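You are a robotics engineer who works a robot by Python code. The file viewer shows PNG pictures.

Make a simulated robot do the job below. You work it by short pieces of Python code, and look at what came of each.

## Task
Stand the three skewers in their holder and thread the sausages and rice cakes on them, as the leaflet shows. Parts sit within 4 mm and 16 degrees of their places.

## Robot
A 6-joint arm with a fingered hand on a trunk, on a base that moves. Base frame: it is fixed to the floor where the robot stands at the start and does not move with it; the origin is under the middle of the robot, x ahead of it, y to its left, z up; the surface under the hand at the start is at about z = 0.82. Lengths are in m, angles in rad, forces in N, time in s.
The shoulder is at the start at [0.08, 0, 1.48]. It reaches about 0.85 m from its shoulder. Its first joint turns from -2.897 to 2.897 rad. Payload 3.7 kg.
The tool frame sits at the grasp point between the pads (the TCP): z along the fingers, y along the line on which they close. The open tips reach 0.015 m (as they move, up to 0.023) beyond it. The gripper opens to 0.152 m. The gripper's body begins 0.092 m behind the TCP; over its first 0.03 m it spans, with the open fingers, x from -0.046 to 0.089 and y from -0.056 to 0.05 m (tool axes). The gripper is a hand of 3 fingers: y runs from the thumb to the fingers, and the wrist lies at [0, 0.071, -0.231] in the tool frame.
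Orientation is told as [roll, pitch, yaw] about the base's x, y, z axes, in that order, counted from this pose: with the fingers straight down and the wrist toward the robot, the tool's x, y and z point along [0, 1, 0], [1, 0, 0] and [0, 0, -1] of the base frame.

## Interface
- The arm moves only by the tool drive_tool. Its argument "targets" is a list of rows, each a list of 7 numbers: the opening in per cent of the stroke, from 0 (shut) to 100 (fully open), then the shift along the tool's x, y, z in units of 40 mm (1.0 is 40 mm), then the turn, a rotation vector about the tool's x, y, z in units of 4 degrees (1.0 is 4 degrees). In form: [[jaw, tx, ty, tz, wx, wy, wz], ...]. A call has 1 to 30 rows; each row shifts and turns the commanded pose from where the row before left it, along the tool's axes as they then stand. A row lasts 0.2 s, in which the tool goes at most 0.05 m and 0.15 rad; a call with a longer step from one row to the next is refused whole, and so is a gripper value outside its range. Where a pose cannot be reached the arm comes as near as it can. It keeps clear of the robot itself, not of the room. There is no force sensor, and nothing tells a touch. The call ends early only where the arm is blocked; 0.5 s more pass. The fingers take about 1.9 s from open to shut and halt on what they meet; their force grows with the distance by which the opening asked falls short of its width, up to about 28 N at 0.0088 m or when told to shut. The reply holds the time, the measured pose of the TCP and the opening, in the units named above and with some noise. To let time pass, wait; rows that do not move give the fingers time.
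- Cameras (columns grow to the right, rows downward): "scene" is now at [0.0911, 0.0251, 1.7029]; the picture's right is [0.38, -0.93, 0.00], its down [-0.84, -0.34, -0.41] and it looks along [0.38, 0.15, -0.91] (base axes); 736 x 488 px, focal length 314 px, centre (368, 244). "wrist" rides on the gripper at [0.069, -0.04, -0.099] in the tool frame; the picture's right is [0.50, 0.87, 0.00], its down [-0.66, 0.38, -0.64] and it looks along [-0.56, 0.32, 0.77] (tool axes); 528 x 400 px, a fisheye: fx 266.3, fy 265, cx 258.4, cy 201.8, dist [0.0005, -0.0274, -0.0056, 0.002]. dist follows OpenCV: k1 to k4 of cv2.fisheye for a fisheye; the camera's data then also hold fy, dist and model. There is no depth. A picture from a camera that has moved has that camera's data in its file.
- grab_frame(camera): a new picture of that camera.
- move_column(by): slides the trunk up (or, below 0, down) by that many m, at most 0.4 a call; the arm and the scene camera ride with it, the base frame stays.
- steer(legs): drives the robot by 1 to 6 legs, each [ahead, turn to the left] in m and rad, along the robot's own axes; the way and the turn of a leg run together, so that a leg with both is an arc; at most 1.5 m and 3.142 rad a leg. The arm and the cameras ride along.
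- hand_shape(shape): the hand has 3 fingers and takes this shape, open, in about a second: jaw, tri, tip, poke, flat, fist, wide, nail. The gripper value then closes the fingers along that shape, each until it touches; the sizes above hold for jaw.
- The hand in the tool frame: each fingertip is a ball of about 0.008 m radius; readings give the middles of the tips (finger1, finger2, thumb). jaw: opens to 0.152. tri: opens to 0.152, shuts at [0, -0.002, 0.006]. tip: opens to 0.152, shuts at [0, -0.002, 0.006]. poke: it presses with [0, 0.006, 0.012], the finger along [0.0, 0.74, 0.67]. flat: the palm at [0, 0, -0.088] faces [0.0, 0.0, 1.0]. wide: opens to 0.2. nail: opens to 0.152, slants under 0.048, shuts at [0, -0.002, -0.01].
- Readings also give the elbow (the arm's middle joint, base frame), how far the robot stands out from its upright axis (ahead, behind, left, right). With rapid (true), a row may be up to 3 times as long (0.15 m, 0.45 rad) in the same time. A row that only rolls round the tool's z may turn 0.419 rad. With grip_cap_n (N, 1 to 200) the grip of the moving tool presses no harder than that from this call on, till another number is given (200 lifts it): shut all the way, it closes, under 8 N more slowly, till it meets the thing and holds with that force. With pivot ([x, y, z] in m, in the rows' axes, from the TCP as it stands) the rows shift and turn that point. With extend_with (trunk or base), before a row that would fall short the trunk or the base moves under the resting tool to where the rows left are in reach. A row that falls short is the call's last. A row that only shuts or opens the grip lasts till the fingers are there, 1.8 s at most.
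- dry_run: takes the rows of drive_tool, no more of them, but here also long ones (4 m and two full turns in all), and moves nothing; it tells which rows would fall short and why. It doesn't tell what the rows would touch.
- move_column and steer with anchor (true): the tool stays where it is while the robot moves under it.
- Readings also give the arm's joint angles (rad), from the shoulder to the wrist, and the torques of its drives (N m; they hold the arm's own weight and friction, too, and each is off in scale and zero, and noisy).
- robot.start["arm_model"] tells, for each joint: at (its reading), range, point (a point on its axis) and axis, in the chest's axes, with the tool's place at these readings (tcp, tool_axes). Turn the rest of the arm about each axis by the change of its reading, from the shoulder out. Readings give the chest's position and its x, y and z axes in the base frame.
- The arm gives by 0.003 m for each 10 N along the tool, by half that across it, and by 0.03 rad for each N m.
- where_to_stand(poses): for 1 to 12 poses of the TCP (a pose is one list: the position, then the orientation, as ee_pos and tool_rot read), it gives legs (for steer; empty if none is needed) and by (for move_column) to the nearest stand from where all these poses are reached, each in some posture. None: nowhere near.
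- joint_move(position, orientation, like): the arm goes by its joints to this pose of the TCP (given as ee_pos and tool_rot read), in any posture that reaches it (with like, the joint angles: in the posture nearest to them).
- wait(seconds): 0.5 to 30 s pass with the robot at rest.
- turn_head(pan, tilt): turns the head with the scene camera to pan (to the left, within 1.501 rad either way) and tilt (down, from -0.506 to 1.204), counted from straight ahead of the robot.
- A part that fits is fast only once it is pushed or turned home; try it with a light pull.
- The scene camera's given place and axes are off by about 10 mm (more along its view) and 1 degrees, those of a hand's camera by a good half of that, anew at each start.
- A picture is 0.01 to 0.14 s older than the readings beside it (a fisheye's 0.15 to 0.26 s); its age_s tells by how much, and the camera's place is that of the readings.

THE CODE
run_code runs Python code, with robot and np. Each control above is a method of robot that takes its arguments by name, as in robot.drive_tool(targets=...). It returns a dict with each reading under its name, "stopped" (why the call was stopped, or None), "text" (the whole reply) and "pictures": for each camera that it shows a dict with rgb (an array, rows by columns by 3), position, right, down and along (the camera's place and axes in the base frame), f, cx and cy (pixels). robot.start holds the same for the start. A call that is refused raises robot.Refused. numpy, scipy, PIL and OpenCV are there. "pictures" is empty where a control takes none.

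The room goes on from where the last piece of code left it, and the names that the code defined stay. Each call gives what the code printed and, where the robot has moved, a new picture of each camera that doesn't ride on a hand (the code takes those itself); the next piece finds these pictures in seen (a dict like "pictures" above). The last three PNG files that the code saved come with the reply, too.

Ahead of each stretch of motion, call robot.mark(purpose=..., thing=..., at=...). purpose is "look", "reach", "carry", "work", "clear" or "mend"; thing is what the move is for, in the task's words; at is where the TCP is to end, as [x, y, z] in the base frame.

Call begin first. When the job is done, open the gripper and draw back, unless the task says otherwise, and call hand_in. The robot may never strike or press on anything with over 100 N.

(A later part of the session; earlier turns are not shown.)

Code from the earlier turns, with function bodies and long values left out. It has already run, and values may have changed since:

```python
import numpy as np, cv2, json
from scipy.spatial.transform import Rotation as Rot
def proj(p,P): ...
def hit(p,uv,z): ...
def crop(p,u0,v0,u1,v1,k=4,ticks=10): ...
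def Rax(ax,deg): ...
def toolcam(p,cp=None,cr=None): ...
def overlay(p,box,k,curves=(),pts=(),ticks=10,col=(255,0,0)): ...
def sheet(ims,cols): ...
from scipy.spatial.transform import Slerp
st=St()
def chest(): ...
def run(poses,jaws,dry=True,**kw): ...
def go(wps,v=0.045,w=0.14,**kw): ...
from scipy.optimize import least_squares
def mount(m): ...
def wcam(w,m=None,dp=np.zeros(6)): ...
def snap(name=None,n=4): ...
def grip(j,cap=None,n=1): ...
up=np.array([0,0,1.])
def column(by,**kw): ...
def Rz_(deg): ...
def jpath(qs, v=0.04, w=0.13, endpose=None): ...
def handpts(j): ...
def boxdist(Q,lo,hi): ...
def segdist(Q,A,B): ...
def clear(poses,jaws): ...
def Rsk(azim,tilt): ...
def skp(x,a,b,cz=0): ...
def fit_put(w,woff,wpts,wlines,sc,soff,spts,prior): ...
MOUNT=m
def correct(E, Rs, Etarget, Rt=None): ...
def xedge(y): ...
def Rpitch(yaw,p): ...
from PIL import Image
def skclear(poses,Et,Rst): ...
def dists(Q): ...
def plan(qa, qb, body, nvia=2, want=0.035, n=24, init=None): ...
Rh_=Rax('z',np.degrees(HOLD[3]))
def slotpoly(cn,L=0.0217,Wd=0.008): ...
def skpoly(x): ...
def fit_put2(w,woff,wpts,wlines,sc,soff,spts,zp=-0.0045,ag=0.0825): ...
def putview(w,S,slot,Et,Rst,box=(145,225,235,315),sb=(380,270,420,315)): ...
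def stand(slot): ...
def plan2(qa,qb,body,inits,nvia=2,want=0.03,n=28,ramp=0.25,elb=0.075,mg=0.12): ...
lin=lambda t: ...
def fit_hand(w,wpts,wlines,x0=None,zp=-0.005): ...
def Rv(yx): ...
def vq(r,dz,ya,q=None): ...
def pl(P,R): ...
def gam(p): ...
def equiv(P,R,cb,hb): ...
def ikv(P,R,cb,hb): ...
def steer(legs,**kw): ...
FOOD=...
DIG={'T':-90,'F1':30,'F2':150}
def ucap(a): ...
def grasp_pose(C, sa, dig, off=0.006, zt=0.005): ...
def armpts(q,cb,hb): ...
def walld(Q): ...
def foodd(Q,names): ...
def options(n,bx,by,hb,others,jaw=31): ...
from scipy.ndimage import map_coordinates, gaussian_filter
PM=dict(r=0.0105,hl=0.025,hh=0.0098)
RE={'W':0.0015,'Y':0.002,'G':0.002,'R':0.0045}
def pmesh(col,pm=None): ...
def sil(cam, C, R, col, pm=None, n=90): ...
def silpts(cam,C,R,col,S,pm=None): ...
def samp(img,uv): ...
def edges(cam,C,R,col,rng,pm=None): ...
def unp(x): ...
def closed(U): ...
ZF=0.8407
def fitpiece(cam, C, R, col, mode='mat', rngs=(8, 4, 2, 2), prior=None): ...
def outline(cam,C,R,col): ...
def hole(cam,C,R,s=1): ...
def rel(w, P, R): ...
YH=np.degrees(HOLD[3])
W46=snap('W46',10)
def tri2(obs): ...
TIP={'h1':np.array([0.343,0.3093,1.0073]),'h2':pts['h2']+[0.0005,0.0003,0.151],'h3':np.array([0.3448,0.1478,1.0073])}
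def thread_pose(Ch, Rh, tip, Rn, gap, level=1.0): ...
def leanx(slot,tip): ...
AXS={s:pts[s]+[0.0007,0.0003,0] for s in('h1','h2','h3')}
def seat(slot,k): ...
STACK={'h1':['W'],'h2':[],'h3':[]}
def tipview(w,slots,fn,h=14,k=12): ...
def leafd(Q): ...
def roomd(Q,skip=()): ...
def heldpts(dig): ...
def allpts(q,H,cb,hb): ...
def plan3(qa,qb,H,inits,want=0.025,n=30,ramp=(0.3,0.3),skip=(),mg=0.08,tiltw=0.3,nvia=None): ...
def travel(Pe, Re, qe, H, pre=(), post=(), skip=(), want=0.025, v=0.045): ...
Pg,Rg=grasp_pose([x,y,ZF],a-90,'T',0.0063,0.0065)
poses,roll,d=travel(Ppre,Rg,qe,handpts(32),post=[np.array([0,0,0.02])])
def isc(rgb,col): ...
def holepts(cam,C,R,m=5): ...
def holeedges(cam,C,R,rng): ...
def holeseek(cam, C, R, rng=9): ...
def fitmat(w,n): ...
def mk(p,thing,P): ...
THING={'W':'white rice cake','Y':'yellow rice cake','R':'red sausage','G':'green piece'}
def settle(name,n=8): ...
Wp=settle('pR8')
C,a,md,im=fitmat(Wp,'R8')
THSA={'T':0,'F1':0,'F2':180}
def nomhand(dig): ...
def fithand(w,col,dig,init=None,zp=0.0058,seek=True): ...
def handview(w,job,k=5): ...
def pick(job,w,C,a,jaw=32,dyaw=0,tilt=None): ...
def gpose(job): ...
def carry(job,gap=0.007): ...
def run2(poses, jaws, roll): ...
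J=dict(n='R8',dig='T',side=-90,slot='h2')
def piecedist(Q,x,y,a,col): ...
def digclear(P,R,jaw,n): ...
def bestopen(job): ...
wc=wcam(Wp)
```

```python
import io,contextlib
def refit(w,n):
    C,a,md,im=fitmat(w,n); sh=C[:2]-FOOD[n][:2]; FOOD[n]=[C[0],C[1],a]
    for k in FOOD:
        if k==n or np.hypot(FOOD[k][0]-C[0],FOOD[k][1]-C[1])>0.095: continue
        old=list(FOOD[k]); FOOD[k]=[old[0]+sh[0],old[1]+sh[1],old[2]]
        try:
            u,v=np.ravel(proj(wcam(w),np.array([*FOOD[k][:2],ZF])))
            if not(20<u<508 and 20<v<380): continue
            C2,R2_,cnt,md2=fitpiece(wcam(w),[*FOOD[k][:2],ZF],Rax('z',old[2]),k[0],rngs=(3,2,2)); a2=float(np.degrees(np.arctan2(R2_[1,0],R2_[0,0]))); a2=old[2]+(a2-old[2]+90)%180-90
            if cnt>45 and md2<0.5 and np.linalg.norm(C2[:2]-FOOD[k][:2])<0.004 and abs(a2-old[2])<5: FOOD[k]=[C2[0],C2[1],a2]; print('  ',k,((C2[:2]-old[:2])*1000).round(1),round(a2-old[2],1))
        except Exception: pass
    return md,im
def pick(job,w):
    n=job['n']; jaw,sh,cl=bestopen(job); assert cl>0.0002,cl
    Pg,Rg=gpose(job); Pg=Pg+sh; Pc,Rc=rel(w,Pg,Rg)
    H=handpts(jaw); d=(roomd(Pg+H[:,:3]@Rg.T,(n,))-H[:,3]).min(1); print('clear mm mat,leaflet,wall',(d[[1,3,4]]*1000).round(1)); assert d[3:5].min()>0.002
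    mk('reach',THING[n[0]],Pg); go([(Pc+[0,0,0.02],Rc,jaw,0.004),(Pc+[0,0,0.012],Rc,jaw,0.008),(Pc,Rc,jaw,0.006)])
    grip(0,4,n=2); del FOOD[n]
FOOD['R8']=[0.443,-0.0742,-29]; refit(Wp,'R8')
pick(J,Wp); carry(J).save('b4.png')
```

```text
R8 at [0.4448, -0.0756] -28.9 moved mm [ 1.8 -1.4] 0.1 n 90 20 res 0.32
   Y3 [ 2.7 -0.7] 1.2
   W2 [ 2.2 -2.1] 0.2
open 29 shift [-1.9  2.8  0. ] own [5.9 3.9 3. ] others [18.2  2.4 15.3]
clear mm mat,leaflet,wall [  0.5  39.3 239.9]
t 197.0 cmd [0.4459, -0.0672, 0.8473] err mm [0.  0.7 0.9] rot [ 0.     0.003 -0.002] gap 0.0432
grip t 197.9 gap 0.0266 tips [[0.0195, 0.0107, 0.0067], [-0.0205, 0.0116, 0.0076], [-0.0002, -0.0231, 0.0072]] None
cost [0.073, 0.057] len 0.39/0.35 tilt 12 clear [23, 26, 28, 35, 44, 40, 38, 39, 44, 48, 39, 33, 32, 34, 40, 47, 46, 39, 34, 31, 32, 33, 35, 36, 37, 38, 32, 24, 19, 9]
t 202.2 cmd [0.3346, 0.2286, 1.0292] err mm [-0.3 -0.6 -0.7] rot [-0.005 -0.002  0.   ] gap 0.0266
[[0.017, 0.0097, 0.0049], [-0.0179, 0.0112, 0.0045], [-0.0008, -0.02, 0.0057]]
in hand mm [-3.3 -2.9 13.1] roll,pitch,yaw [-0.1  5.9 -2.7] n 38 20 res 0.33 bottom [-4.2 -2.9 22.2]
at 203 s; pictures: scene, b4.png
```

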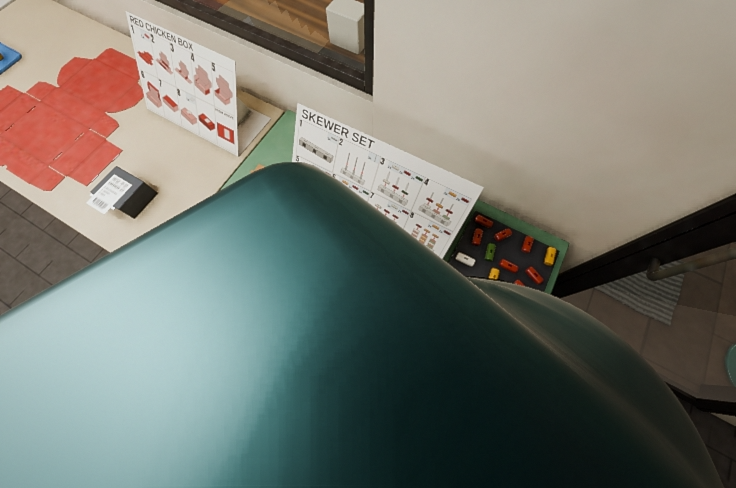

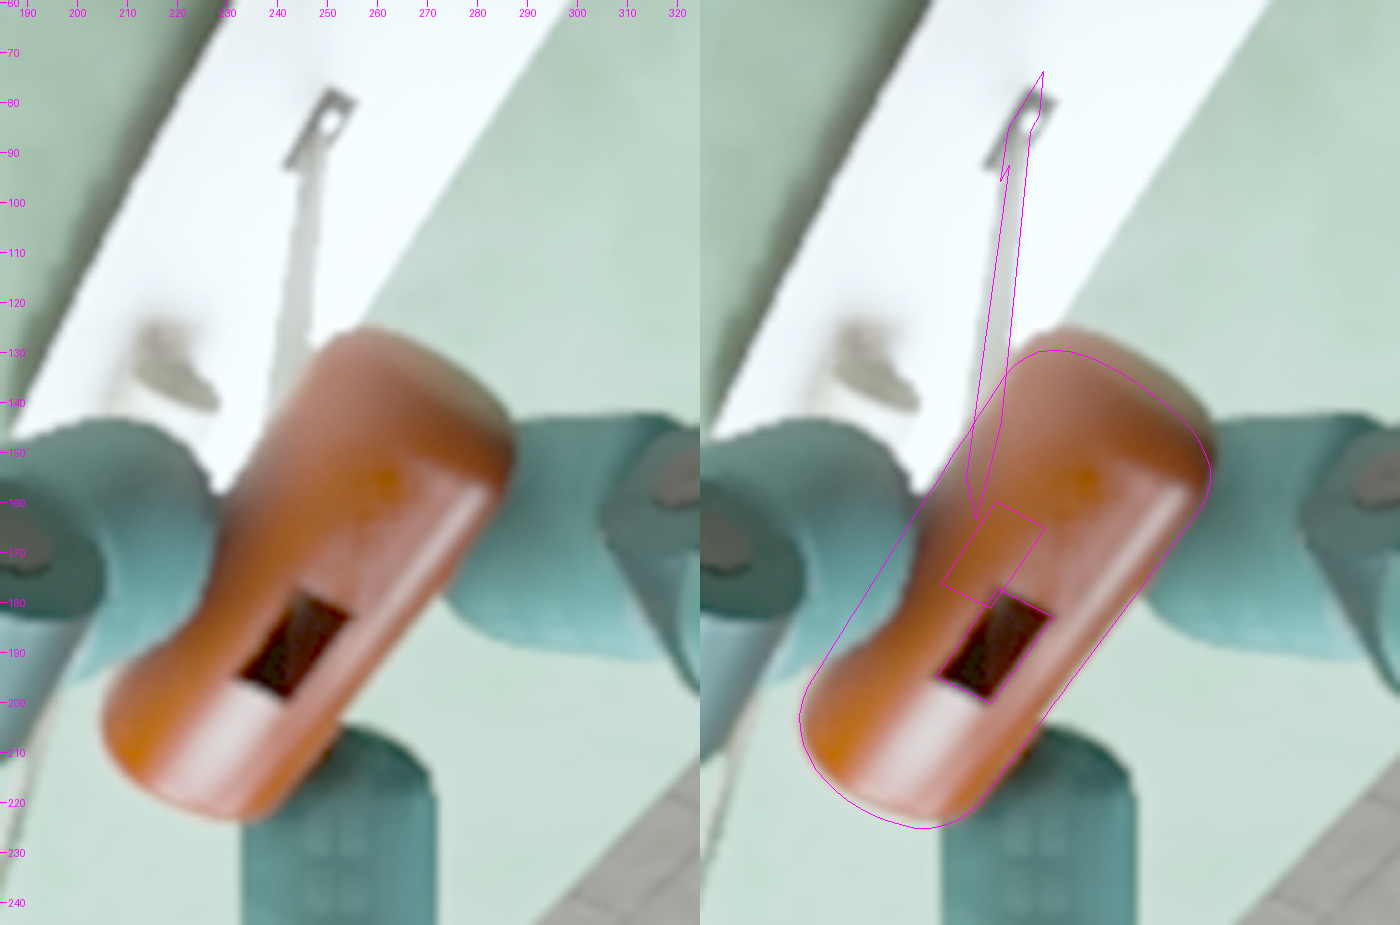

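```python
def edges2(cam,C,R,col,rng):
    img=cam['rgb'].astype(float); G=255*(img/255)**0.7
    S=sil(cam,C,R,col); U=silpts(cam,C,R,col,S); T=np.roll(U,-1,0)-np.roll(U,1,0); N=np.c_[T[:,1],-T[:,0]]; N/=np.linalg.norm(N,axis=1)[:,None]
    if np.mean(np.sum(N*(U-U.mean(0)),1))<0: N=-N
    ss=np.arange(-rng-1,rng+1.01,0.25); Vg=samp(G,U[:,None]+N[:,None]*ss[None,:,None]); gr=np.linalg.norm(Vg[:,8:]-Vg[:,:-8],axis=2); s0=ss[4:-4]
    k=gr.argmax(1); ok=(gr.max(1)>14)&(k>0)&(k<len(s0)-1); off=np.zeros(len(U))
    for i in np.where(ok)[0]:
        lo,hi=max(0,k[i]-5),min(len(s0),k[i]+6); wg=np.maximum(0,gr[i,lo:hi]-0.6*gr[i,k[i]]); off[i]=(wg*s0[lo:hi]).sum()/wg.sum()
    return S,U+N*off[:,None],N,ok
rob=lambda r,s=0.7:np.sign(r)*s*np.sqrt(np.log1p((r/s)**2))
def fithand(w,col,dig,init=None,zp=0.0058,seek=True):
    tc=toolcam(w,*mount(MOUNT)); C0,R0_=nomhand(dig)
    pose=lambda x:(x[:3],R0_@Rot.from_rotvec(x[3:]/0.02).as_matrix())
    x=np.r_[C0,0,0,0] if init is None else np.r_[init[0],Rot.from_matrix(R0_.T@init[1]).as_rotvec()*0.02]
    if seek:
        sc,duv=holeseek(tc,*pose(x)); top=x[:3]+pose(x)[1][:,2]*0.0091; x[:3]+=np.ravel(hit(tc,np.ravel(proj(tc,top))+duv,top[2]))-top
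    for it,rng in enumerate((5,4,3,3)):
        C,R=pose(x); S,U,N,ok=edges2(tc,C,R,col,rng); M=pmesh(col); ok&=np.abs((M[S[0]]*(1-S[2][:,None])+M[S[1]]*S[2][:,None])[:,0])>0.019
        Uh,Nh,okh=holeedges(tc,C,R,2)
        def f(x):
            C,R=pose(x); return np.r_[rob(np.sum((silpts(tc,C,R,col,S)-U)*N,1)[ok],1.5)*0.5,rob(np.sum((holepts(tc,C,R)-Uh)*Nh,1)[okh]),(x[2]-zp)/0.0005,x[3]/0.02/0.07,x[4]/0.02/0.025]
        s=least_squares(f,x,x_scale=0.001); x=s.x
    C,R=pose(x); print('in hand mm',(C*1000).round(1),'roll,pitch,yaw',np.degrees(x[3:]/0.02).round(1),'n',ok.sum(),okh.sum(),'res %.2f'%np.median(np.abs(s.fun)),'bottom',((C-R[:,2]*0.0091)*1000).round(1))
    return C,R
fithand(W46,'W','T')
J['Ch'],J['Rh']=fithand(J['w'],'R','T'); handview(J['w'],J).save('b4.png')
def offs(job,w):   # bottom of the slot relative to the tip
    return w['P']+w['R']@(job['Ch']-job['Rh'][:,2]*0.0091)-TIP[job['slot']]
print(offs(J,J['w'])*1000)
```

```text
in hand mm [ 0.5 -6.1  6.2] roll,pitch,yaw [ 0.7 -0.9 -0.6] n 43 20 res 0.31 bottom [ 0.6 -6.2 15.3]
in hand mm [ 2.4 -5.6  6.3] roll,pitch,yaw [ 2.8 -0.3  1.7] n 40 20 res 0.32 bottom [ 2.4 -6.1 15.4]
[-0.409 -3.214  6.058]
at 203 s; pictures: b4.png
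```

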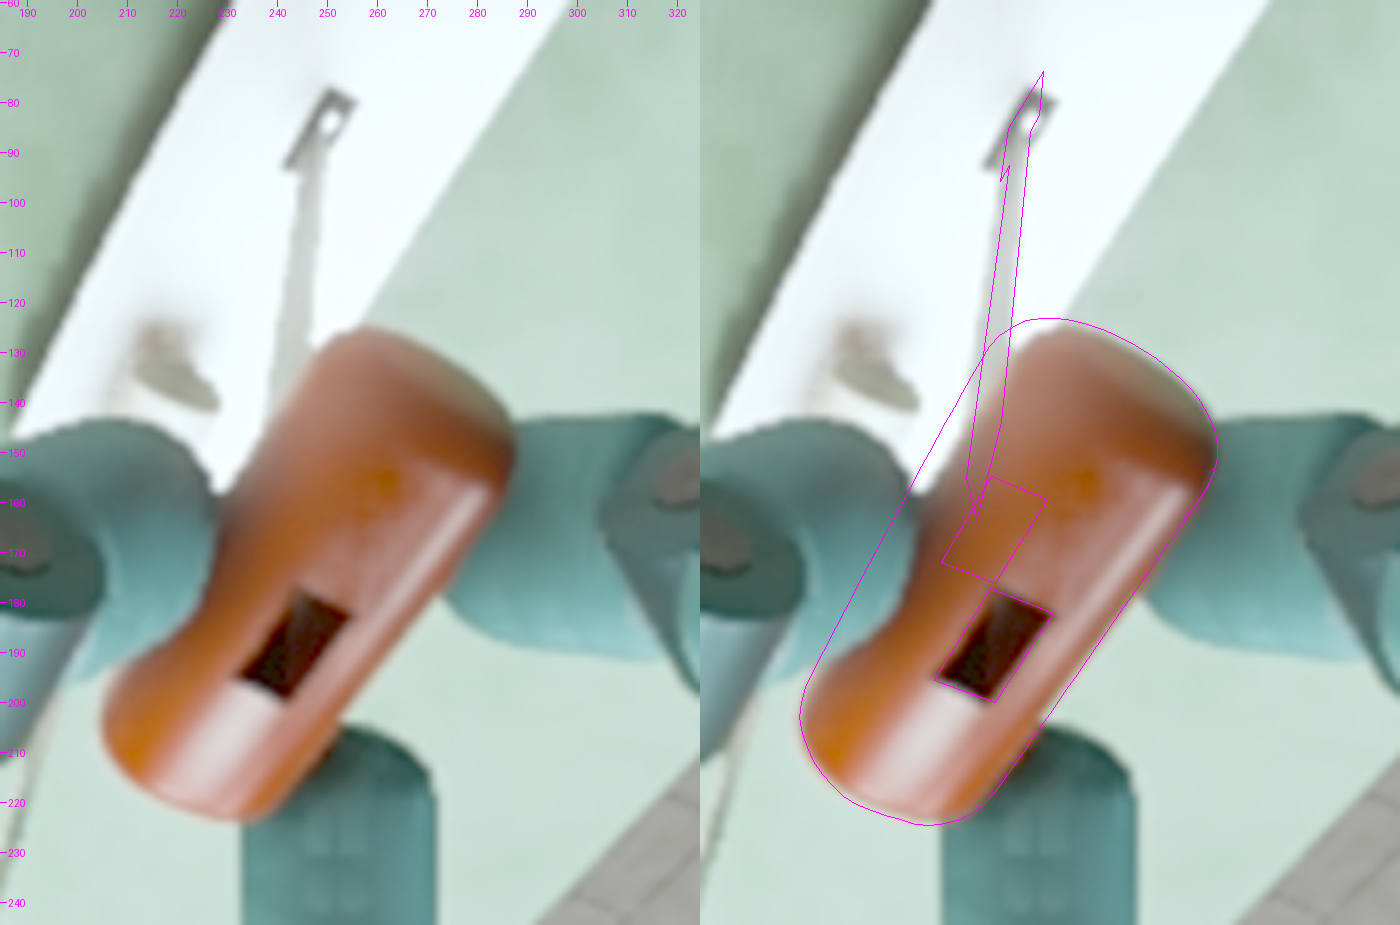

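```python
def fithand(w,col,dig,init=None,zp=0.0058,seek=True,quiet=False):
    tc=toolcam(w,*mount(MOUNT)); C0,R0_=nomhand(dig)
    pose=lambda x:(x[:3],R0_@Rot.from_rotvec(x[3:]/0.02).as_matrix())
    x=np.r_[C0,0,0,0] if init is None else np.r_[init[0],Rot.from_matrix(R0_.T@init[1]).as_rotvec()*0.02]
    if seek:
        sc,duv=holeseek(tc,*pose(x)); top=x[:3]+pose(x)[1][:,2]*0.0091; x[:3]+=np.ravel(hit(tc,np.ravel(proj(tc,top))+duv,top[2]))-top
    for it,rng in enumerate((5,4,3,3)):
        C,R=pose(x); S,U,N,ok=edges2(tc,C,R,col,rng); M=pmesh(col); L=M[S[0]]*(1-S[2][:,None])+M[S[1]]*S[2][:,None]; ok&=(np.abs(L[:,0])>0.019)&((L[:,1]<0.003)|(np.abs(L[:,0])>0.0235))
        Uh,Nh,okh=holeedges(tc,C,R,2)
        def f(x):
            C,R=pose(x); return np.r_[rob(np.sum((silpts(tc,C,R,col,S)-U)*N,1)[ok],1.5)*0.4,rob(np.sum((holepts(tc,C,R)-Uh)*Nh,1)[okh]),(x[2]-zp)/0.0004,x[3]/0.02/0.04,x[4]/0.02/0.02]
        s=least_squares(f,x,x_scale=0.001); x=s.x
    C,R=pose(x)
    if not quiet: print('in hand mm',(C*1000).round(1),'roll,pitch,yaw',np.degrees(x[3:]/0.02).round(1),'n',ok.sum(),okh.sum(),'res %.2f'%np.median(np.abs(s.fun)),'bottom',((C-R[:,2]*0.0091)*1000).round(1))
    return C,R
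def bodyshift(w0,w1,job):
    # how far the held piece moved in the hand picture (px), from its two ends
    tc=toolcam(w0,*mount(MOUNT)); out=[]
    U=proj(tc,job['Ch']+np.array([[x,y,np.sqrt(max(0,0.0105**2-y*y))*0.85] for x in np.r_[np.arange(-0.026,-0.008,0.001),np.arange(0.009,0.027,0.001)] for y in np.arange(-0.009,0.0091,0.001)])@job['Rh'].T)
    nrm=lambda V:(V-V.mean(0))/(V.std()+1e-6); A=nrm(samp(w0['rgb'].astype(float),U)); best=(-9,None)
    for du in np.arange(-6,6.1,1):
        for dv in np.arange(-10,10.1,1):
            sc=(A*nrm(samp(w1['rgb'].astype(float),U+[du,dv]))).mean()
            if sc>best[0]: best=(sc,(du,dv))
    return round(float(best[0]),2),best[1]
def enter(job,extra=np.zeros(3)):
    w=job['w']; slot=job['slot']; Pt,Rt=thread_pose(job['Ch'],job['Rh'],TIP[slot]+extra,w['R'],0.0,0.6); Pc,Rc=rel(w,Pt,Rt); print('sideways mm',((Pc-st.P)*1000).round(1))
    ln=(TIP[slot]-AXS[slot])*[1,1,0]/0.166
    mk('work',THING[job['n'][0]],Pt+[0,0,-0.024])
    go([(Pc+[0,0,0.0035],Rc,0,0.0025),(Pc+[0,0,-0.008]-ln*0.008,Rc,0,0.003),(Pc+[0,0,-0.024]-ln*0.024,Rc,0,0.0055)])
    t0=np.array(st.last['fingertips']); w1=settle('e'+job['n'],6); job['w1']=w1
    sc,d=bodyshift(w,w1,job); print('piece shift px',d,sc,'tips',st.last['fingertips'])
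    return np.hypot(*d)<=2.3,crop(gam(w1),185,110,305,240,4,0)
def lower(job):
    w=job['w1']; slot=job['slot']; k=len(STACK[slot]); zc=0.8563+0.0115+0.0091+0.0182*k
    Rd=w['R']; Pd=np.r_[AXS[slot][:2],zc+0.003]-Rd@job['Ch']; Pd[2]=max(Pd[2],0.928); Pc,_=rel(w,Pd,Rd)
    mk('work',THING[job['n'][0]],Pd); dz=st.P[2]-Pc[2]; f=min(0.6,0.012/dz)
    go([(st.P+(Pc-st.P)*[f,f,f],None,0,0.007),(Pc+[0,0,0.004],None,0,0.016),(Pc,None,0,0.005)] if dz>0.022 else [(Pc,None,0,0.006)])
    print('piece z at release %.4f seat %.4f'%((Pd+Rd@job['Ch'])[2],zc),st.last['fingertips'])
    mk('clear',THING[job['n'][0]],[Pd[0],Pd[1],1.03]); grip(30); STACK[slot].append(job['n'][0])
    wr=snap('r'+job['n'],2)
    Rn=grasp_pose(np.zeros(3),THSA[job['dig']]+YH,job['dig'])[1]
    go([(st.P+[0,0,0.006],None,30,0.008),(np.array([st.P[0],st.P[1],1.029]),Rn,30,0.028)])
    w2=settle('x'+job['n']); job['w2']=w2; wc=wcam(w2)
    return overlay(gam(w2),(185,45,305,195),4,[outline(wc,*seat(slot,k),job['n'][0])],pts=[np.ravel(proj(wc,np.r_[AXS[slot][:2],1.0073]))],ticks=10,col=(255,0,255))
J['Ch'],J['Rh']=fithand(J['w'],'R','T')
ok,im=enter(J); ims=[im]
if ok: ims.append(lower(J))
sheet(ims,2).save('b5.png')
```

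```text
in hand mm [ 2.5 -5.7  6. ] roll,pitch,yaw [1.8 0.3 0.6] n 28 20 res 0.35 bottom [ 2.5 -6.  15.1]
sideways mm [ 0.8  3.4 -6.2]
t 205.0 cmd [0.3355, 0.2319, 0.999] err mm [-2.4  1.  -0.9] rot [-0.     0.003 -0.002] gap 0.0266
piece shift px (np.float64(0.0), np.float64(1.0)) 0.78 tips [[0.017, 0.0097, 0.0049], [-0.0195, 0.0109, 0.0061], [-0.0008, -0.02, 0.0057]]
t 207.2 cmd [0.3371, 0.23, 0.9285] err mm [-1.7 -1.  -0. ] rot [-0.     0.003 -0.002] gap 0.0277
piece z at release 0.9219 seat 0.8769 [[0.017, 0.0097, 0.0049], [-0.0184, 0.0115, 0.0052], [-0.0008, -0.02, 0.0057]]
grip t 208.5 gap 0.0461 tips [[0.0253, 0.0152, 0.0064], [-0.026, 0.015, 0.0056], [-0.0002, -0.0308, 0.006]] None
t 210.0 cmd [0.3371, 0.23, 1.029] err mm [-1.2 -1.  -0.9] rot [ 0.006  0.001 -0.001] gap 0.0464
at 210 s; pictures: scene, b5.png
```

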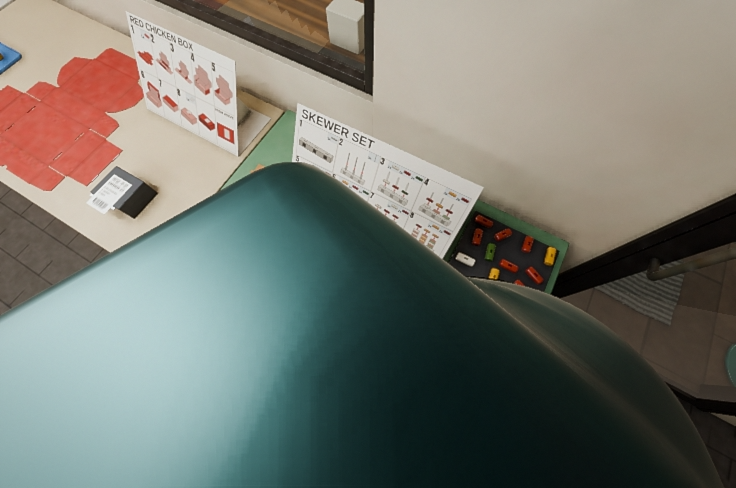

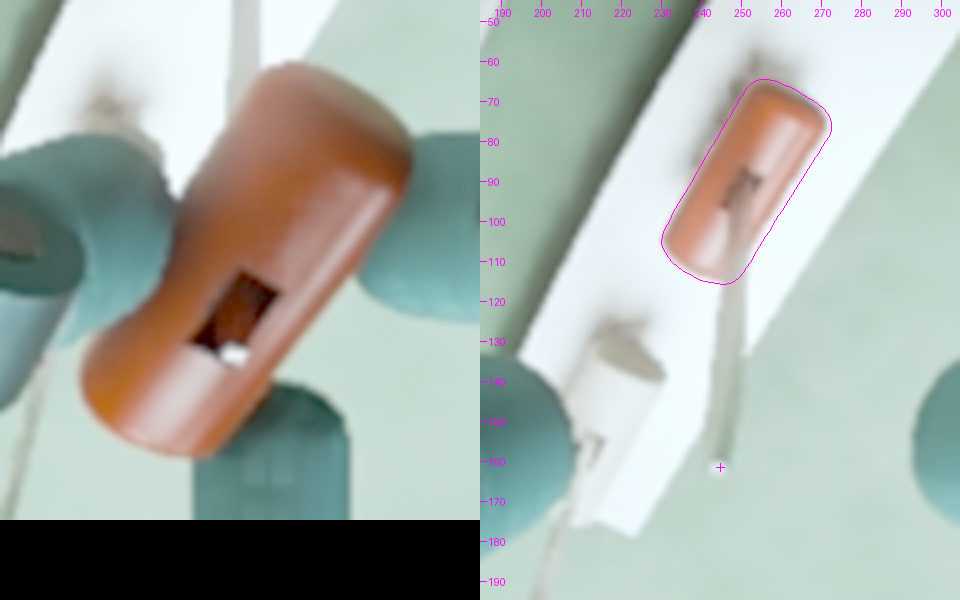

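```python
def findtip(w,slot,upd=True):
    wc=wcam(w); img=w['rgb'].astype(float).min(2); dog=gaussian_filter(img,1.1)-gaussian_filter(img,3.0)
    g=np.array([[x,y,0] for x in np.arange(-9,9.1,0.25) for y in np.arange(-6,6.1,0.25)])*1e-3@Rh_.T+np.r_[AXS[slot][:2],1.0073]
    U=proj(wc,g); sc=map_coordinates(dog,[U[:,1],U[:,0]],order=3); i=sc.argmax(); u,v=np.round(U[i]).astype(int)
    print(slot,'tip lean mm',((g[i]-AXS[slot])[:2]*1000).round(1),'was',((TIP[slot]-AXS[slot])[:2]*1000).round(1),'score %.1f'%sc[i],U[i].round(1))
    if upd: TIP[slot]=g[i]
    u=min(max(u,16),511); v=min(max(v,16),383); return overlay(w,(u-16,v-16,u+16,v+16),8,pts=[U[i]],ticks=5)
ims=[findtip(J['w2'],s,False) for s in ('h1','h2','h3')]; sheet(ims,3).save('b6.png')
def survey(n,digs=('T','F1','F2'),**kw):
    cb,hb=chest()
    for dig in digs:
        for side in (-90,90):
            job=dict(n=n,dig=dig,side=side,**kw); P,R=gpose(job); zc=None
            for z in np.arange(1.478,1.17,-0.02):
                cz=np.r_[cb[:2],z]; m,q=ikv(P,R,cz,hb); m2=ikv(P+[0,0,0.03],R,cz,hb)[0]
                if m>0.08 and q[3]>0.5 and m2>0.03: zc=z; break
            if zc is None: continue
            X=allpts(q,handpts(28),cz,hb)[0]; d=(roomd(X[:,:3],(n,))-X[:,3]).min(1); own,oth=digclear(P,R,28,n)
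            print(n,dig,side,'trunk %.3f m %.2f %.2f q7 %.2f'%(zc,m,m2,q[6]),'leaflet %d wall %d others %.1f'%(d[3]*1000,d[4]*1000,oth.min()*1000))
survey('G2'); survey('G1')
```

```text
h1 tip lean mm [5.5 0.8] was [4.5 1.3] score 21.5 [183.2 246.3]
h2 tip lean mm [0.2 0.3] was [-0.5  0.9] score 28.9 [244.  161.6]
h3 tip lean mm [-0.1  1. ] was [-1.6 -0.5] score 29.1 [336.5  26.9]
G2 T 90 trunk 1.478 m 0.72 0.63 q7 1.78 leaflet 133 wall 246 others 1.0
G2 F2 -90 trunk 1.478 m 0.17 0.06 q7 0.97 leaflet 99 wall 229 others 16.3
G2 F2 90 trunk 1.478 m 0.68 0.59 q7 -1.72 leaflet 93 wall 272 others 1.0
G1 T -90 trunk 1.478 m 0.48 0.69 q7 -1.56 leaflet -17 wall 104 others 4.8
G1 T 90 trunk 1.418 m 0.29 0.15 q7 0.97 leaflet 85 wall 74 others 1.4
G1 F1 -90 trunk 1.478 m 0.60 0.79 q7 1.79 leaflet 76 wall 62 others 4.8
at 210 s; pictures: b6.png
```

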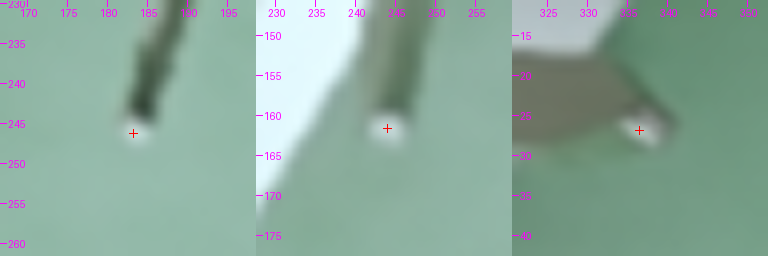

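```python
TIP['h2']=np.r_[AXS['h2'][:2]+[0.0,0.0005],1.0073]; TIP['h3']=np.r_[AXS['h3'][:2]+[-0.0005,0.0005],1.0073]; TIP['h1']=np.r_[AXS['h1'][:2]+[0.005,0.001],1.0073]
cb,hb=chest()
for dy in (0,4,8,12):
    job=dict(n='G2',dig='T',side=-90,dyaw=dy); P,R=gpose(job); print(dy,[round(float(ikv(P+[0,0,z],R,cb,hb)[0]),2) for z in (0,0.012,0.022,0.03,0.04)],[np.round(x*1000,1) for x in digclear(P,R,29,'G2')])
```

```text
0 [0.12, 0.07, 0.04, 0.01, -1.0] [array([2.6, 2.6, 4.5]), array([16.7, 15.8, 51.6])]
4 [0.14, 0.1, 0.07, 0.04, 0.0] [array([1.3, 4. , 4.5]), array([19.1, 16.4, 51.6])]
8 [0.17, 0.13, 0.09, 0.07, 0.03] [array([0.3, 5.5, 4.3]), array([21.4, 17.2, 51.5])]
12 [0.2, 0.16, 0.12, 0.1, 0.07] [array([-0.5,  7.1,  4. ]), array([23.8, 15. , 51.3])]
at 210 s; pictures: none, as the robot has not moved
```

```python
def approach(job,hgt=0.03,jaw=30):
    n=job['n']; Pg,Rg=gpose(job); cb,hb=chest(); dz=cb[2]-job.get('trunk',cb[2]); dz=dz if dz>0.005 else 0
    Rp=Rax('z',job.get('preyaw',0))@Rg; Pp=Pg+[0,0,hgt+dz]+job.get('preoff',np.zeros(3)); m,qe=ikv(Pp,Rp,cb,hb); assert m>0.02,m
    poses,roll,d=travel(Pp,Rp,qe,handpts(jaw),post=[np.array([0,0,0.012])] if dz<0.015 else [],want=0.022)
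    mk('reach',THING[n[0]],Pg); run2(poses,jaw,roll)
    if dz:
        q=np.array(st.last['joint angles']); dd=min((lambda X:(roomd(X[:,:3])-X[:,3]).min())(allpts(q,handpts(jaw),cb-[0,0,dz*t],hb)[0]) for t in np.linspace(0,1,8)); print('trunk way clear %.1f'%(dd*1000)); assert dd>0.004
        column(-dz)
    w=settle('p'+n); job['wp']=w; md,im=refit(w,n); return im
J=dict(n='G2',dig='T',side=-90,slot='h3',dyaw=4,preyaw=10)
approach(J).save('b7.png')
```

```text
cost [0.094, 0.07] len 0.43/0.41 tilt 4 clear [18, 22, 22, 23, 26, 30, 29, 28, 29, 23, 22, 29, 43, 58, 49, 41, 39, 44, 54, 54, 51, 53, 60, 68, 63, 52, 43, 36, 31, 27]
t 214.8 cmd [0.461, -0.1369, 0.8772] err mm [-0.6  0.6 -0.4] rot [-0.001  0.001  0.003] gap 0.0464
G2 at [0.4527, -0.1397] -60.4 moved mm [-3.   0.7] 0.2 n 75 20 res 0.21
   W2 [-2.6 -0.6] -1.7
   W3 [-1.8 -1.4] 0.1
at 215 s; pictures: scene, b7.png
```

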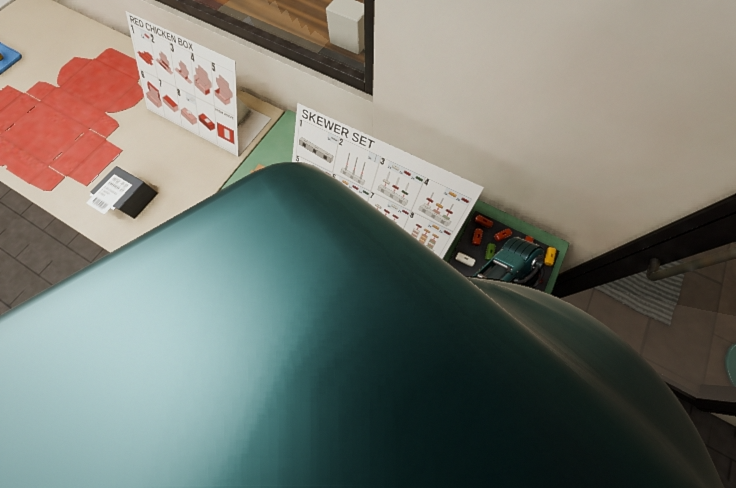

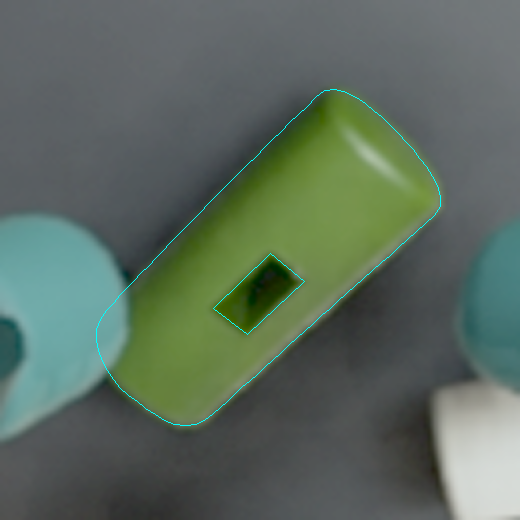

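```python
pick(J,J['wp']); carry(J).save('b8.png'); print(offs(J,J['w'])*1000)
```

```text
open 32 shift [-0.  0.  0.] own [3.2 5.6 6.8] others [19.6 16.9 53.1]
clear mm mat,leaflet,wall [  0.5  88.  208.9]
t 216.9 cmd [0.459, -0.1365, 0.8474] err mm [-0.1 -0.5  0.3] rot [ 0.001 -0.     0.003] gap 0.0493
grip t 218.0 gap 0.0301 tips [[0.0195, 0.012, 0.0059], [-0.0206, 0.0123, 0.0059], [-0.0005, -0.0241, 0.0062]] None
cost [0.061, 0.069] len 0.39/0.35 tilt 8 clear [25, 22, 25, 33, 41, 50, 60, 65, 66, 56, 48, 45, 46, 47, 36, 30, 30, 34, 41, 44, 49, 56, 64, 58, 50, 40, 30, 22, 19, 9]
t 222.9 cmd [0.3396, 0.1484, 1.0292] err mm [-1.3 -1.6 -0.2] rot [-0.     0.002  0.   ] gap 0.028
[[0.0172, 0.0095, 0.0048], [-0.0173, 0.0107, 0.0053], [0.0004, -0.0221, 0.0051]]
in hand mm [ 1.  -4.8  5.9] roll,pitch,yaw [1.6 0.1 1.5] n 34 20 res 0.23 bottom [ 0.9 -5.  15. ]
[-2.19  -1.684  6.918]
at 223 s; pictures: scene, b8.png
```

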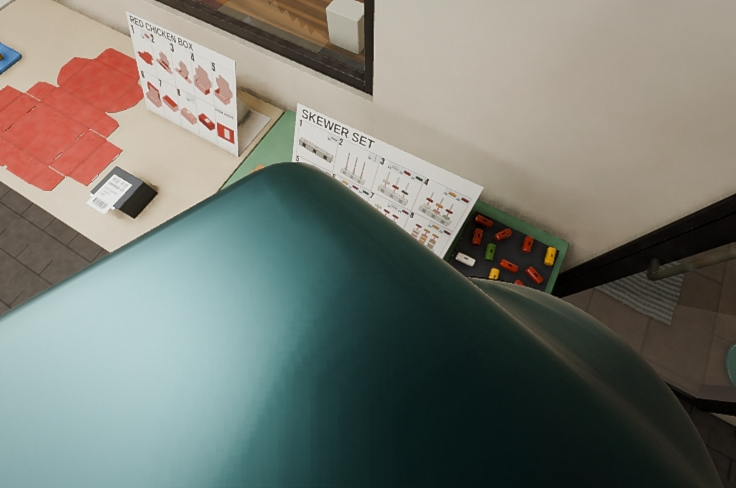

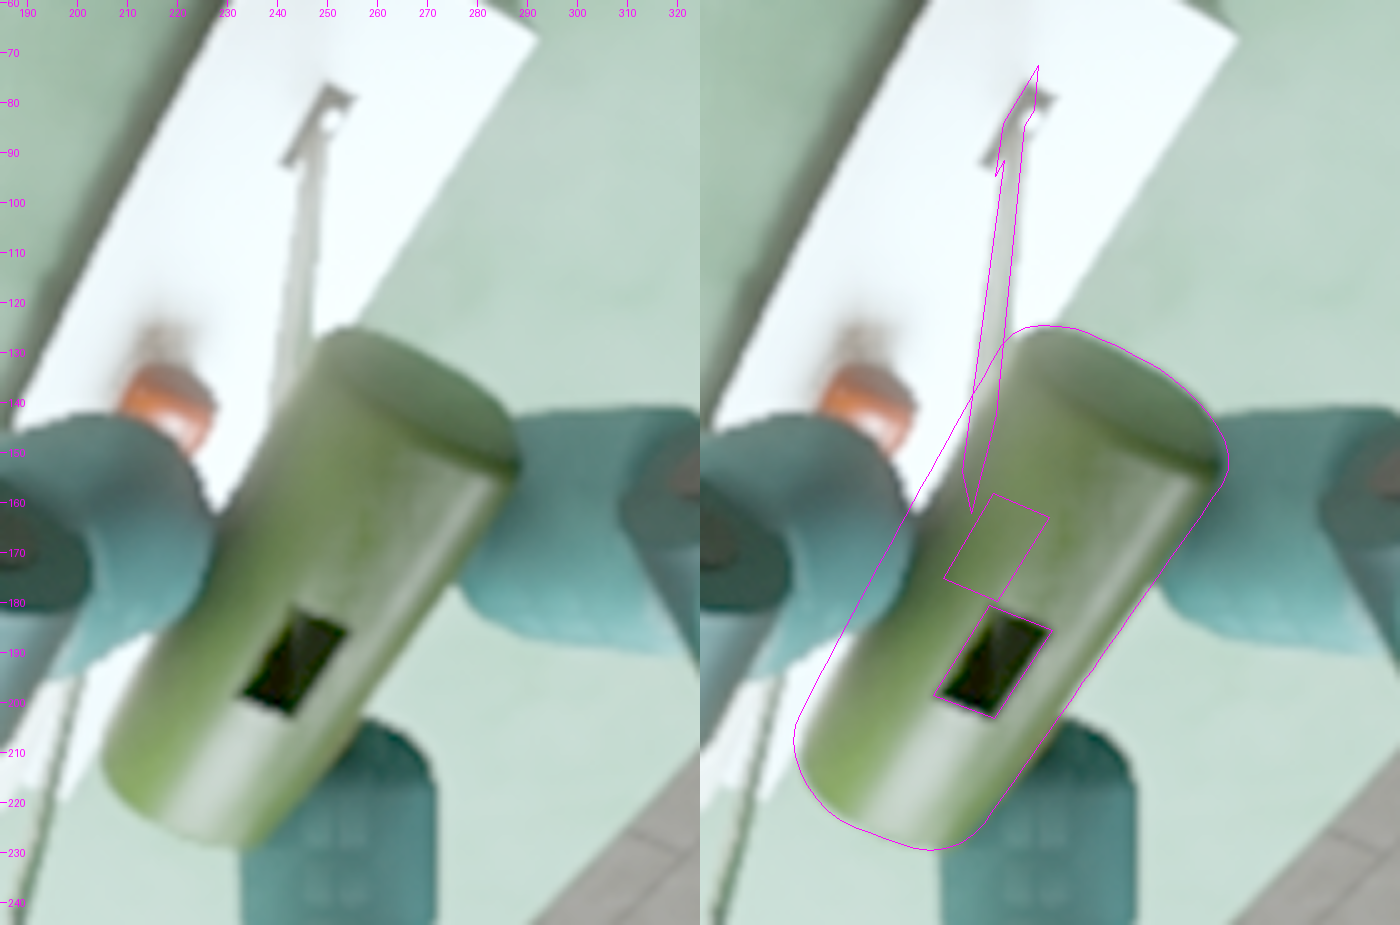

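```python
def nomhand(dig):
    u=ucap(DIG[dig]); return u*0.0055+[0,0,0.0058],np.array([np.cross(u,[0,0,-1.]),u,[0,0,-1.]]).T
def finish(job,extra=(0,0,0),fn='f.png'):
    ok,im=enter(job,np.array(extra)); ims=[im]
    if ok:
        ims.append(lower(job)); o=Image.new('RGB',(256,512)); o.paste(findtip(job['w2'],job['slot']),(0,0)); ims.append(o)
    W_=sum(i.width for i in ims); o=Image.new('RGB',(W_,max(i.height for i in ims))); x=0
    for i in ims: o.paste(i,(x,0)); x+=i.width
    o.save(fn); print(STACK); return ok
finish(J,(-0.0004,0,0))
for n in FOOD: survey(n)
```

```text
sideways mm [ 2.   1.9 -6.8]
t 225.7 cmd [0.3417, 0.1502, 0.9984] err mm [-1.9 -1.6 -1.1] rot [ 0.001 -0.006  0.006] gap 0.029
piece shift px (np.float64(0.0), np.float64(0.0)) 0.89 tips [[0.0179, 0.0108, 0.0058], [-0.0173, 0.0107, 0.0053], [0.0004, -0.0221, 0.0051]]
t 227.9 cmd [0.3427, 0.1497, 0.9283] err mm [-0.3  0.  -0.1] rot [ 0.001 -0.006  0.006] gap 0.0286
piece z at release 0.9220 seat 0.8769 [[0.0179, 0.0108, 0.0058], [-0.0173, 0.0107, 0.0053], [0.0004, -0.0221, 0.0051]]
grip t 229.3 gap 0.0456 tips [[0.0271, 0.0157, 0.0062], [-0.0272, 0.0149, 0.0051], [-0.0001, -0.0303, 0.0058]] None
t 230.7 cmd [0.3427, 0.1497, 1.029] err mm [-0.9 -0.2 -0.3] rot [-0.     0.004 -0.001] gap 0.0449
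h3 tip lean mm [4.4 1.5] was [-0.5  0.5] score 34.2 [236.6 160.7]
{'h1': ['W'], 'h2': ['R'], 'h3': ['G']}
R1 F1 90 trunk 1.418 m 0.22 0.48 q7 -1.76 leaflet -46 wall 13 others -3.1
R1 F2 90 trunk 1.398 m 0.21 0.47 q7 1.61 leaflet 50 wall -35 others -3.1
R2 T -90 trunk 1.458 m 0.40 0.62 q7 -1.49 leaflet -29 wall 77 others 7.9
R2 T 90 trunk 1.398 m 0.30 0.18 q7 1.09 leaflet 43 wall 47 others 4.4
R2 F1 -90 trunk 1.478 m 0.51 0.71 q7 1.87 leaflet 42 wall 33 others 7.9
R2 F2 90 trunk 1.478 m 0.23 0.18 q7 -2.77 leaflet -20 wall 63 others 4.4
R3 T -90 trunk 1.298 m 0.16 0.05 q7 -1.15 leaflet -6 wall -11 others 10.7
R3 T 90 trunk 1.398 m 0.35 0.55 q7 1.61 leaflet 104 wall -10 others 3.9
R3 F1 -90 trunk 1.458 m 0.16 0.11 q7 2.84 leaflet 50 wall 16 others 10.7
R3 F2 90 trunk 1.438 m 0.25 0.52 q7 -1.80 leaflet 4 wall 39 others 3.9
R4 T -90 trunk 1.358 m 0.27 0.48 q7 -1.65 leaflet 45 wall 19 others 18.8
R4 F1 -90 trunk 1.398 m 0.20 0.46 q7 1.84 leaflet 138 wall -12 others 18.8
R4 F2 90 trunk 1.418 m 0.10 0.07 q7 -2.90 leaflet 97 wall 18 others 16.3
R5 T -90 trunk 1.478 m 0.52 0.46 q7 2.48 leaflet 118 wall 108 others -2.0
R5 F1 90 trunk 1.478 m 0.60 0.79 q7 -2.06 leaflet 50 wall 111 others 9.0
R5 F2 -90 trunk 1.438 m 0.41 0.33 q7 -1.19 leaflet 46 wall 85 others -2.0
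R5 F2 90 trunk 1.458 m 0.32 0.56 q7 1.34 leaflet 132 wall 62 others 9.0
R6 F1 90 trunk 1.438 m 0.35 0.58 q7 -1.72 leaflet 107 wall 95 others 9.0
R6 F2 -90 trunk 1.358 m 0.21 0.07 q7 -0.98 leaflet 111 wall 50 others 2.8
R6 F2 90 trunk 1.438 m 0.27 0.53 q7 1.62 leaflet 200 wall 60 others 9.0
R7 T -90 trunk 1.478 m 0.11 0.08 q7 2.89 leaflet 152 wall 155 others 5.0
R7 F1 90 trunk 1.478 m 0.61 0.79 q7 -1.81 leaflet 102 wall 151 others 5.3
R7 F2 -90 trunk 1.438 m 0.33 0.19 q7 -1.00 leaflet 111 wall 107 others 5.0
R7 F2 90 trunk 1.478 m 0.46 0.67 q7 1.53 leaflet 180 wall 112 others 5.3
Y1 T -90 trunk 1.338 m 0.21 0.43 q7 -1.81 leaflet 97 wall 23 others 19.9
Y1 F1 -90 trunk 1.318 m 0.30 0.47 q7 1.82 leaflet 164 wall -13 others 19.9
Y2 T -90 trunk 1.478 m 0.75 0.66 q7 -1.69 leaflet 18 wall 169 others 4.9
Y2 T 90 trunk 1.478 m 0.34 0.21 q7 0.85 leaflet 100 wall 138 others 3.7
Y2 F1 -90 trunk 1.478 m 0.82 0.72 q7 1.79 leaflet 89 wall 130 others 4.9
Y2 F1 90 trunk 1.478 m 0.30 0.19 q7 -0.80 leaflet 52 wall 111 others 3.7
Y3 T -90 trunk 1.478 m 0.47 0.38 q7 -1.46 leaflet 17 wall 237 others 8.6
Y3 T 90 trunk 1.478 m 0.26 0.16 q7 1.17 leaflet -4 wall 206 others 18.7
Y3 F1 -90 trunk 1.478 m 0.91 0.84 q7 2.09 leaflet 12 wall 205 others 8.6
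Y3 F2 90 trunk 1.478 m 0.40 0.35 q7 -2.60 leaflet -4 wall 236 others 18.7
Y4 T -90 trunk 1.478 m 0.88 0.80 q7 -2.12 leaflet 150 wall 229 others 5.2
Y4 F1 -90 trunk 1.478 m 0.60 0.49 q7 1.40 leaflet 210 wall 185 others 5.2
Y4 F1 90 trunk 1.478 m 0.43 0.38 q7 -1.14 leaflet 163 wall 172 others -1.3
Y4 F2 90 trunk 1.478 m 0.51 0.45 q7 2.49 leaflet 206 wall 215 others -1.3
W1 T -90 trunk 1.478 m 0.18 0.15 q7 2.82 leaflet 8 wall 151 others 17.8
W1 F1 -90 trunk 1.478 m 0.23 0.08 q7 0.71 leaflet 5 wall 125 others 17.8
W1 F1 90 trunk 1.478 m 0.89 0.79 q7 -1.92 leaflet -12 wall 154 others 13.1
W1 F2 -90 trunk 1.478 m 0.33 0.21 q7 -1.02 leaflet -57 wall 131 others 17.8
W1 F2 90 trunk 1.478 m 0.68 0.58 q7 1.58 leaflet 10 wall 105 others 13.1
W2 T -90 trunk 1.478 m 0.36 0.32 q7 2.64 leaflet 67 wall 225 others 4.2
W2 F1 90 trunk 1.478 m 0.91 0.81 q7 -2.03 leaflet 61 wall 228 others 9.8
W2 F2 -90 trunk 1.478 m 0.28 0.18 q7 -1.15 leaflet 27 wall 196 others 4.2
W2 F2 90 trunk 1.478 m 0.55 0.45 q7 1.52 leaflet 79 wall 179 others 9.8
W3 F1 -90 trunk 1.478 m 0.31 0.19 q7 0.96 leaflet 143 wall 177 others 10.5
W3 F1 90 trunk 1.478 m 0.72 0.62 q7 -1.64 leaflet 95 wall 197 others -3.0
W3 F2 -90 trunk 1.478 m 0.25 0.11 q7 -0.76 leaflet 122 wall 152 others 10.5
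W3 F2 90 trunk 1.478 m 0.85 0.75 q7 1.85 leaflet 165 wall 180 others -3.0
G1 T -90 trunk 1.478 m 0.48 0.69 q7 -1.56 leaflet -17 wall 104 others 4.8
G1 T 90 trunk 1.418 m 0.29 0.15 q7 0.97 leaflet 85 wall 74 others 1.4
G1 F1 -90 trunk 1.478 m 0.60 0.79 q7 1.79 leaflet 76 wall 62 others 4.8
at 231 s; pictures: scene, f.png
```

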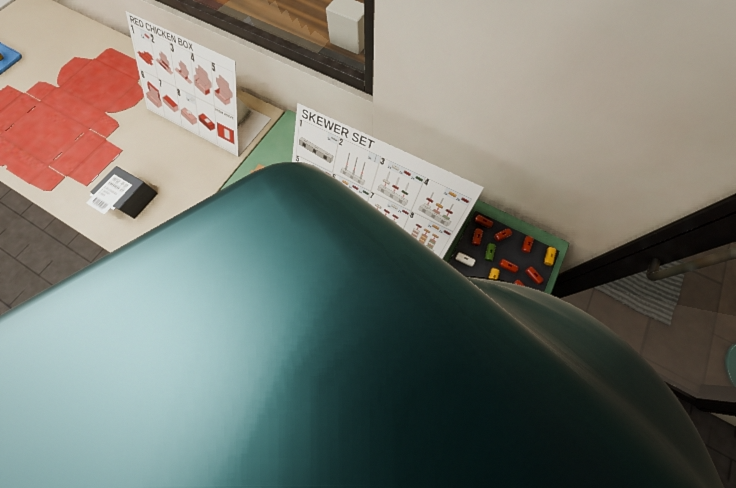

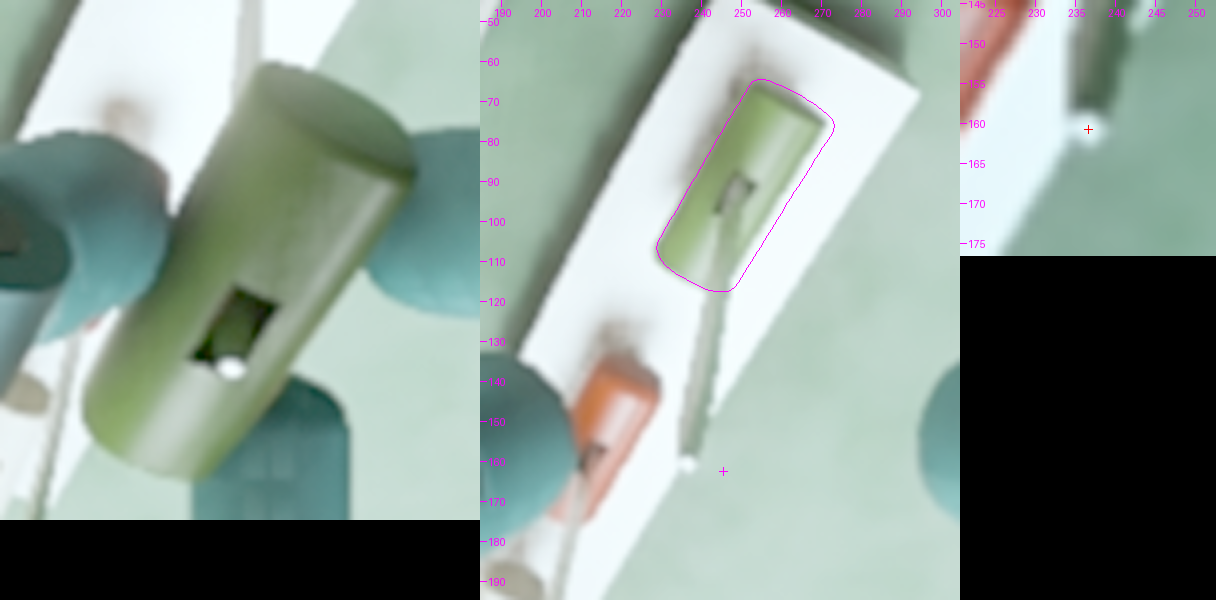

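```python
J=dict(n='Y2',dig='T',side=-90,slot='h2')
approach(J).save('p.png')
```

```text
cost [0.06, 0.059] len 0.39/0.36 tilt 13 clear [14, 23, 22, 25, 31, 39, 45, 51, 51, 47, 37, 28, 25, 25, 28, 32, 37, 31, 28, 25, 24, 22, 24, 32, 44, 45, 37, 33, 30, 29]
t 234.9 cmd [0.5566, -0.1058, 0.8772] err mm [ 0.1 -0.5  0.3] rot [ 0.002  0.    -0.003] gap 0.0449
Y2 at [0.5568, -0.1127] 10.6 moved mm [-0.9 -0.7] 0.3 n 90 20 res 0.24
   R7 [-1.6 -0.6] 0.5
   W1 [-1.4 -2.1] -0.4
   G1 [-0.3 -0.4] 1.1
at 235 s; pictures: scene, p.png
```

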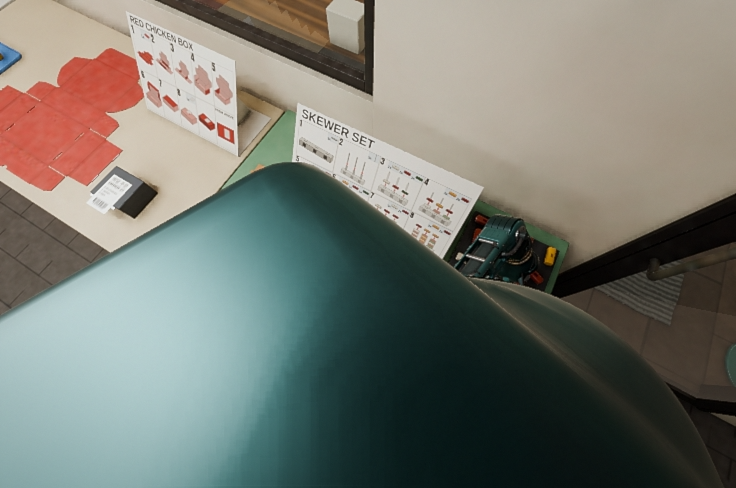

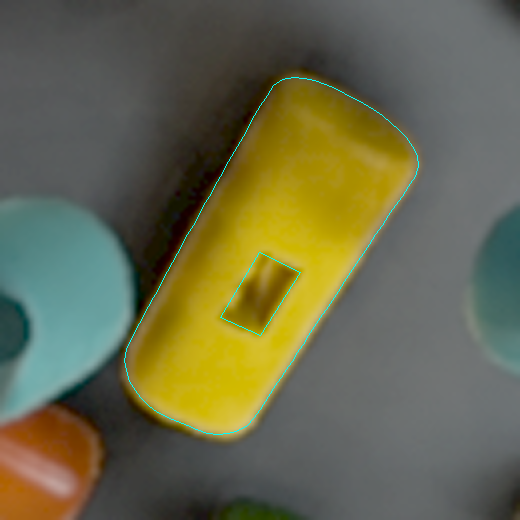

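```python
def handview(w,job,k=4):
    wc=wcam(w); tc=toolcam(w,*mount(MOUNT)); box=(185,70,325,245)
    return sheet([crop(gam(w),*box,k,10),overlay(gam(w),box,k,[proj(wc,skpoly(leanx(job['slot'],TIP[job['slot']]))),outline(tc,job['Ch'],job['Rh'],job['n'][0]),hole(tc,job['Ch'],job['Rh']),hole(tc,job['Ch'],job['Rh'],-1)],ticks=0,col=(255,0,255))],2)
pick(J,J['wp']); carry(J).save('c.png'); print(offs(J,J['w'])*1000)
```

```text
open 30 shift [ 0. -0.  0.] own [3.1 3.1 5.3] others [ 8.4  4.6 16.9]
clear mm mat,leaflet,wall [  0.5  24.6 169.9]
t 236.8 cmd [0.5562, -0.1062, 0.8473] err mm [-1.1 -0.8  1.5] rot [0.003 0.001 0.002] gap 0.0449
grip t 238.3 gap 0.0303 tips [[0.0182, 0.0096, 0.0055], [-0.0182, 0.0098, 0.0048], [0.0002, -0.0245, 0.0055]] None
cost [0.083, 0.089] len 0.48/0.43 tilt 11 clear [25, 24, 28, 36, 48, 51, 40, 31, 24, 22, 24, 30, 36, 36, 39, 30, 22, 22, 25, 30, 35, 41, 47, 48, 43, 40, 37, 25, 19, 9]
t 242.2 cmd [0.3358, 0.2283, 1.0292] err mm [-1.3 -0.2 -1. ] rot [ 0.002  0.001 -0.001] gap 0.0296
[[0.0166, 0.0097, 0.0048], [-0.0168, 0.0101, 0.0049], [0.0005, -0.0219, 0.0054]]
in hand mm [-0.2 -4.7  5.9] roll,pitch,yaw [ 1.9 -0.8  2.6] n 37 20 res 0.23 bottom [-0. -5. 15.]
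[-1.427 -0.498  6.585]
at 243 s; pictures: scene, c.png
```

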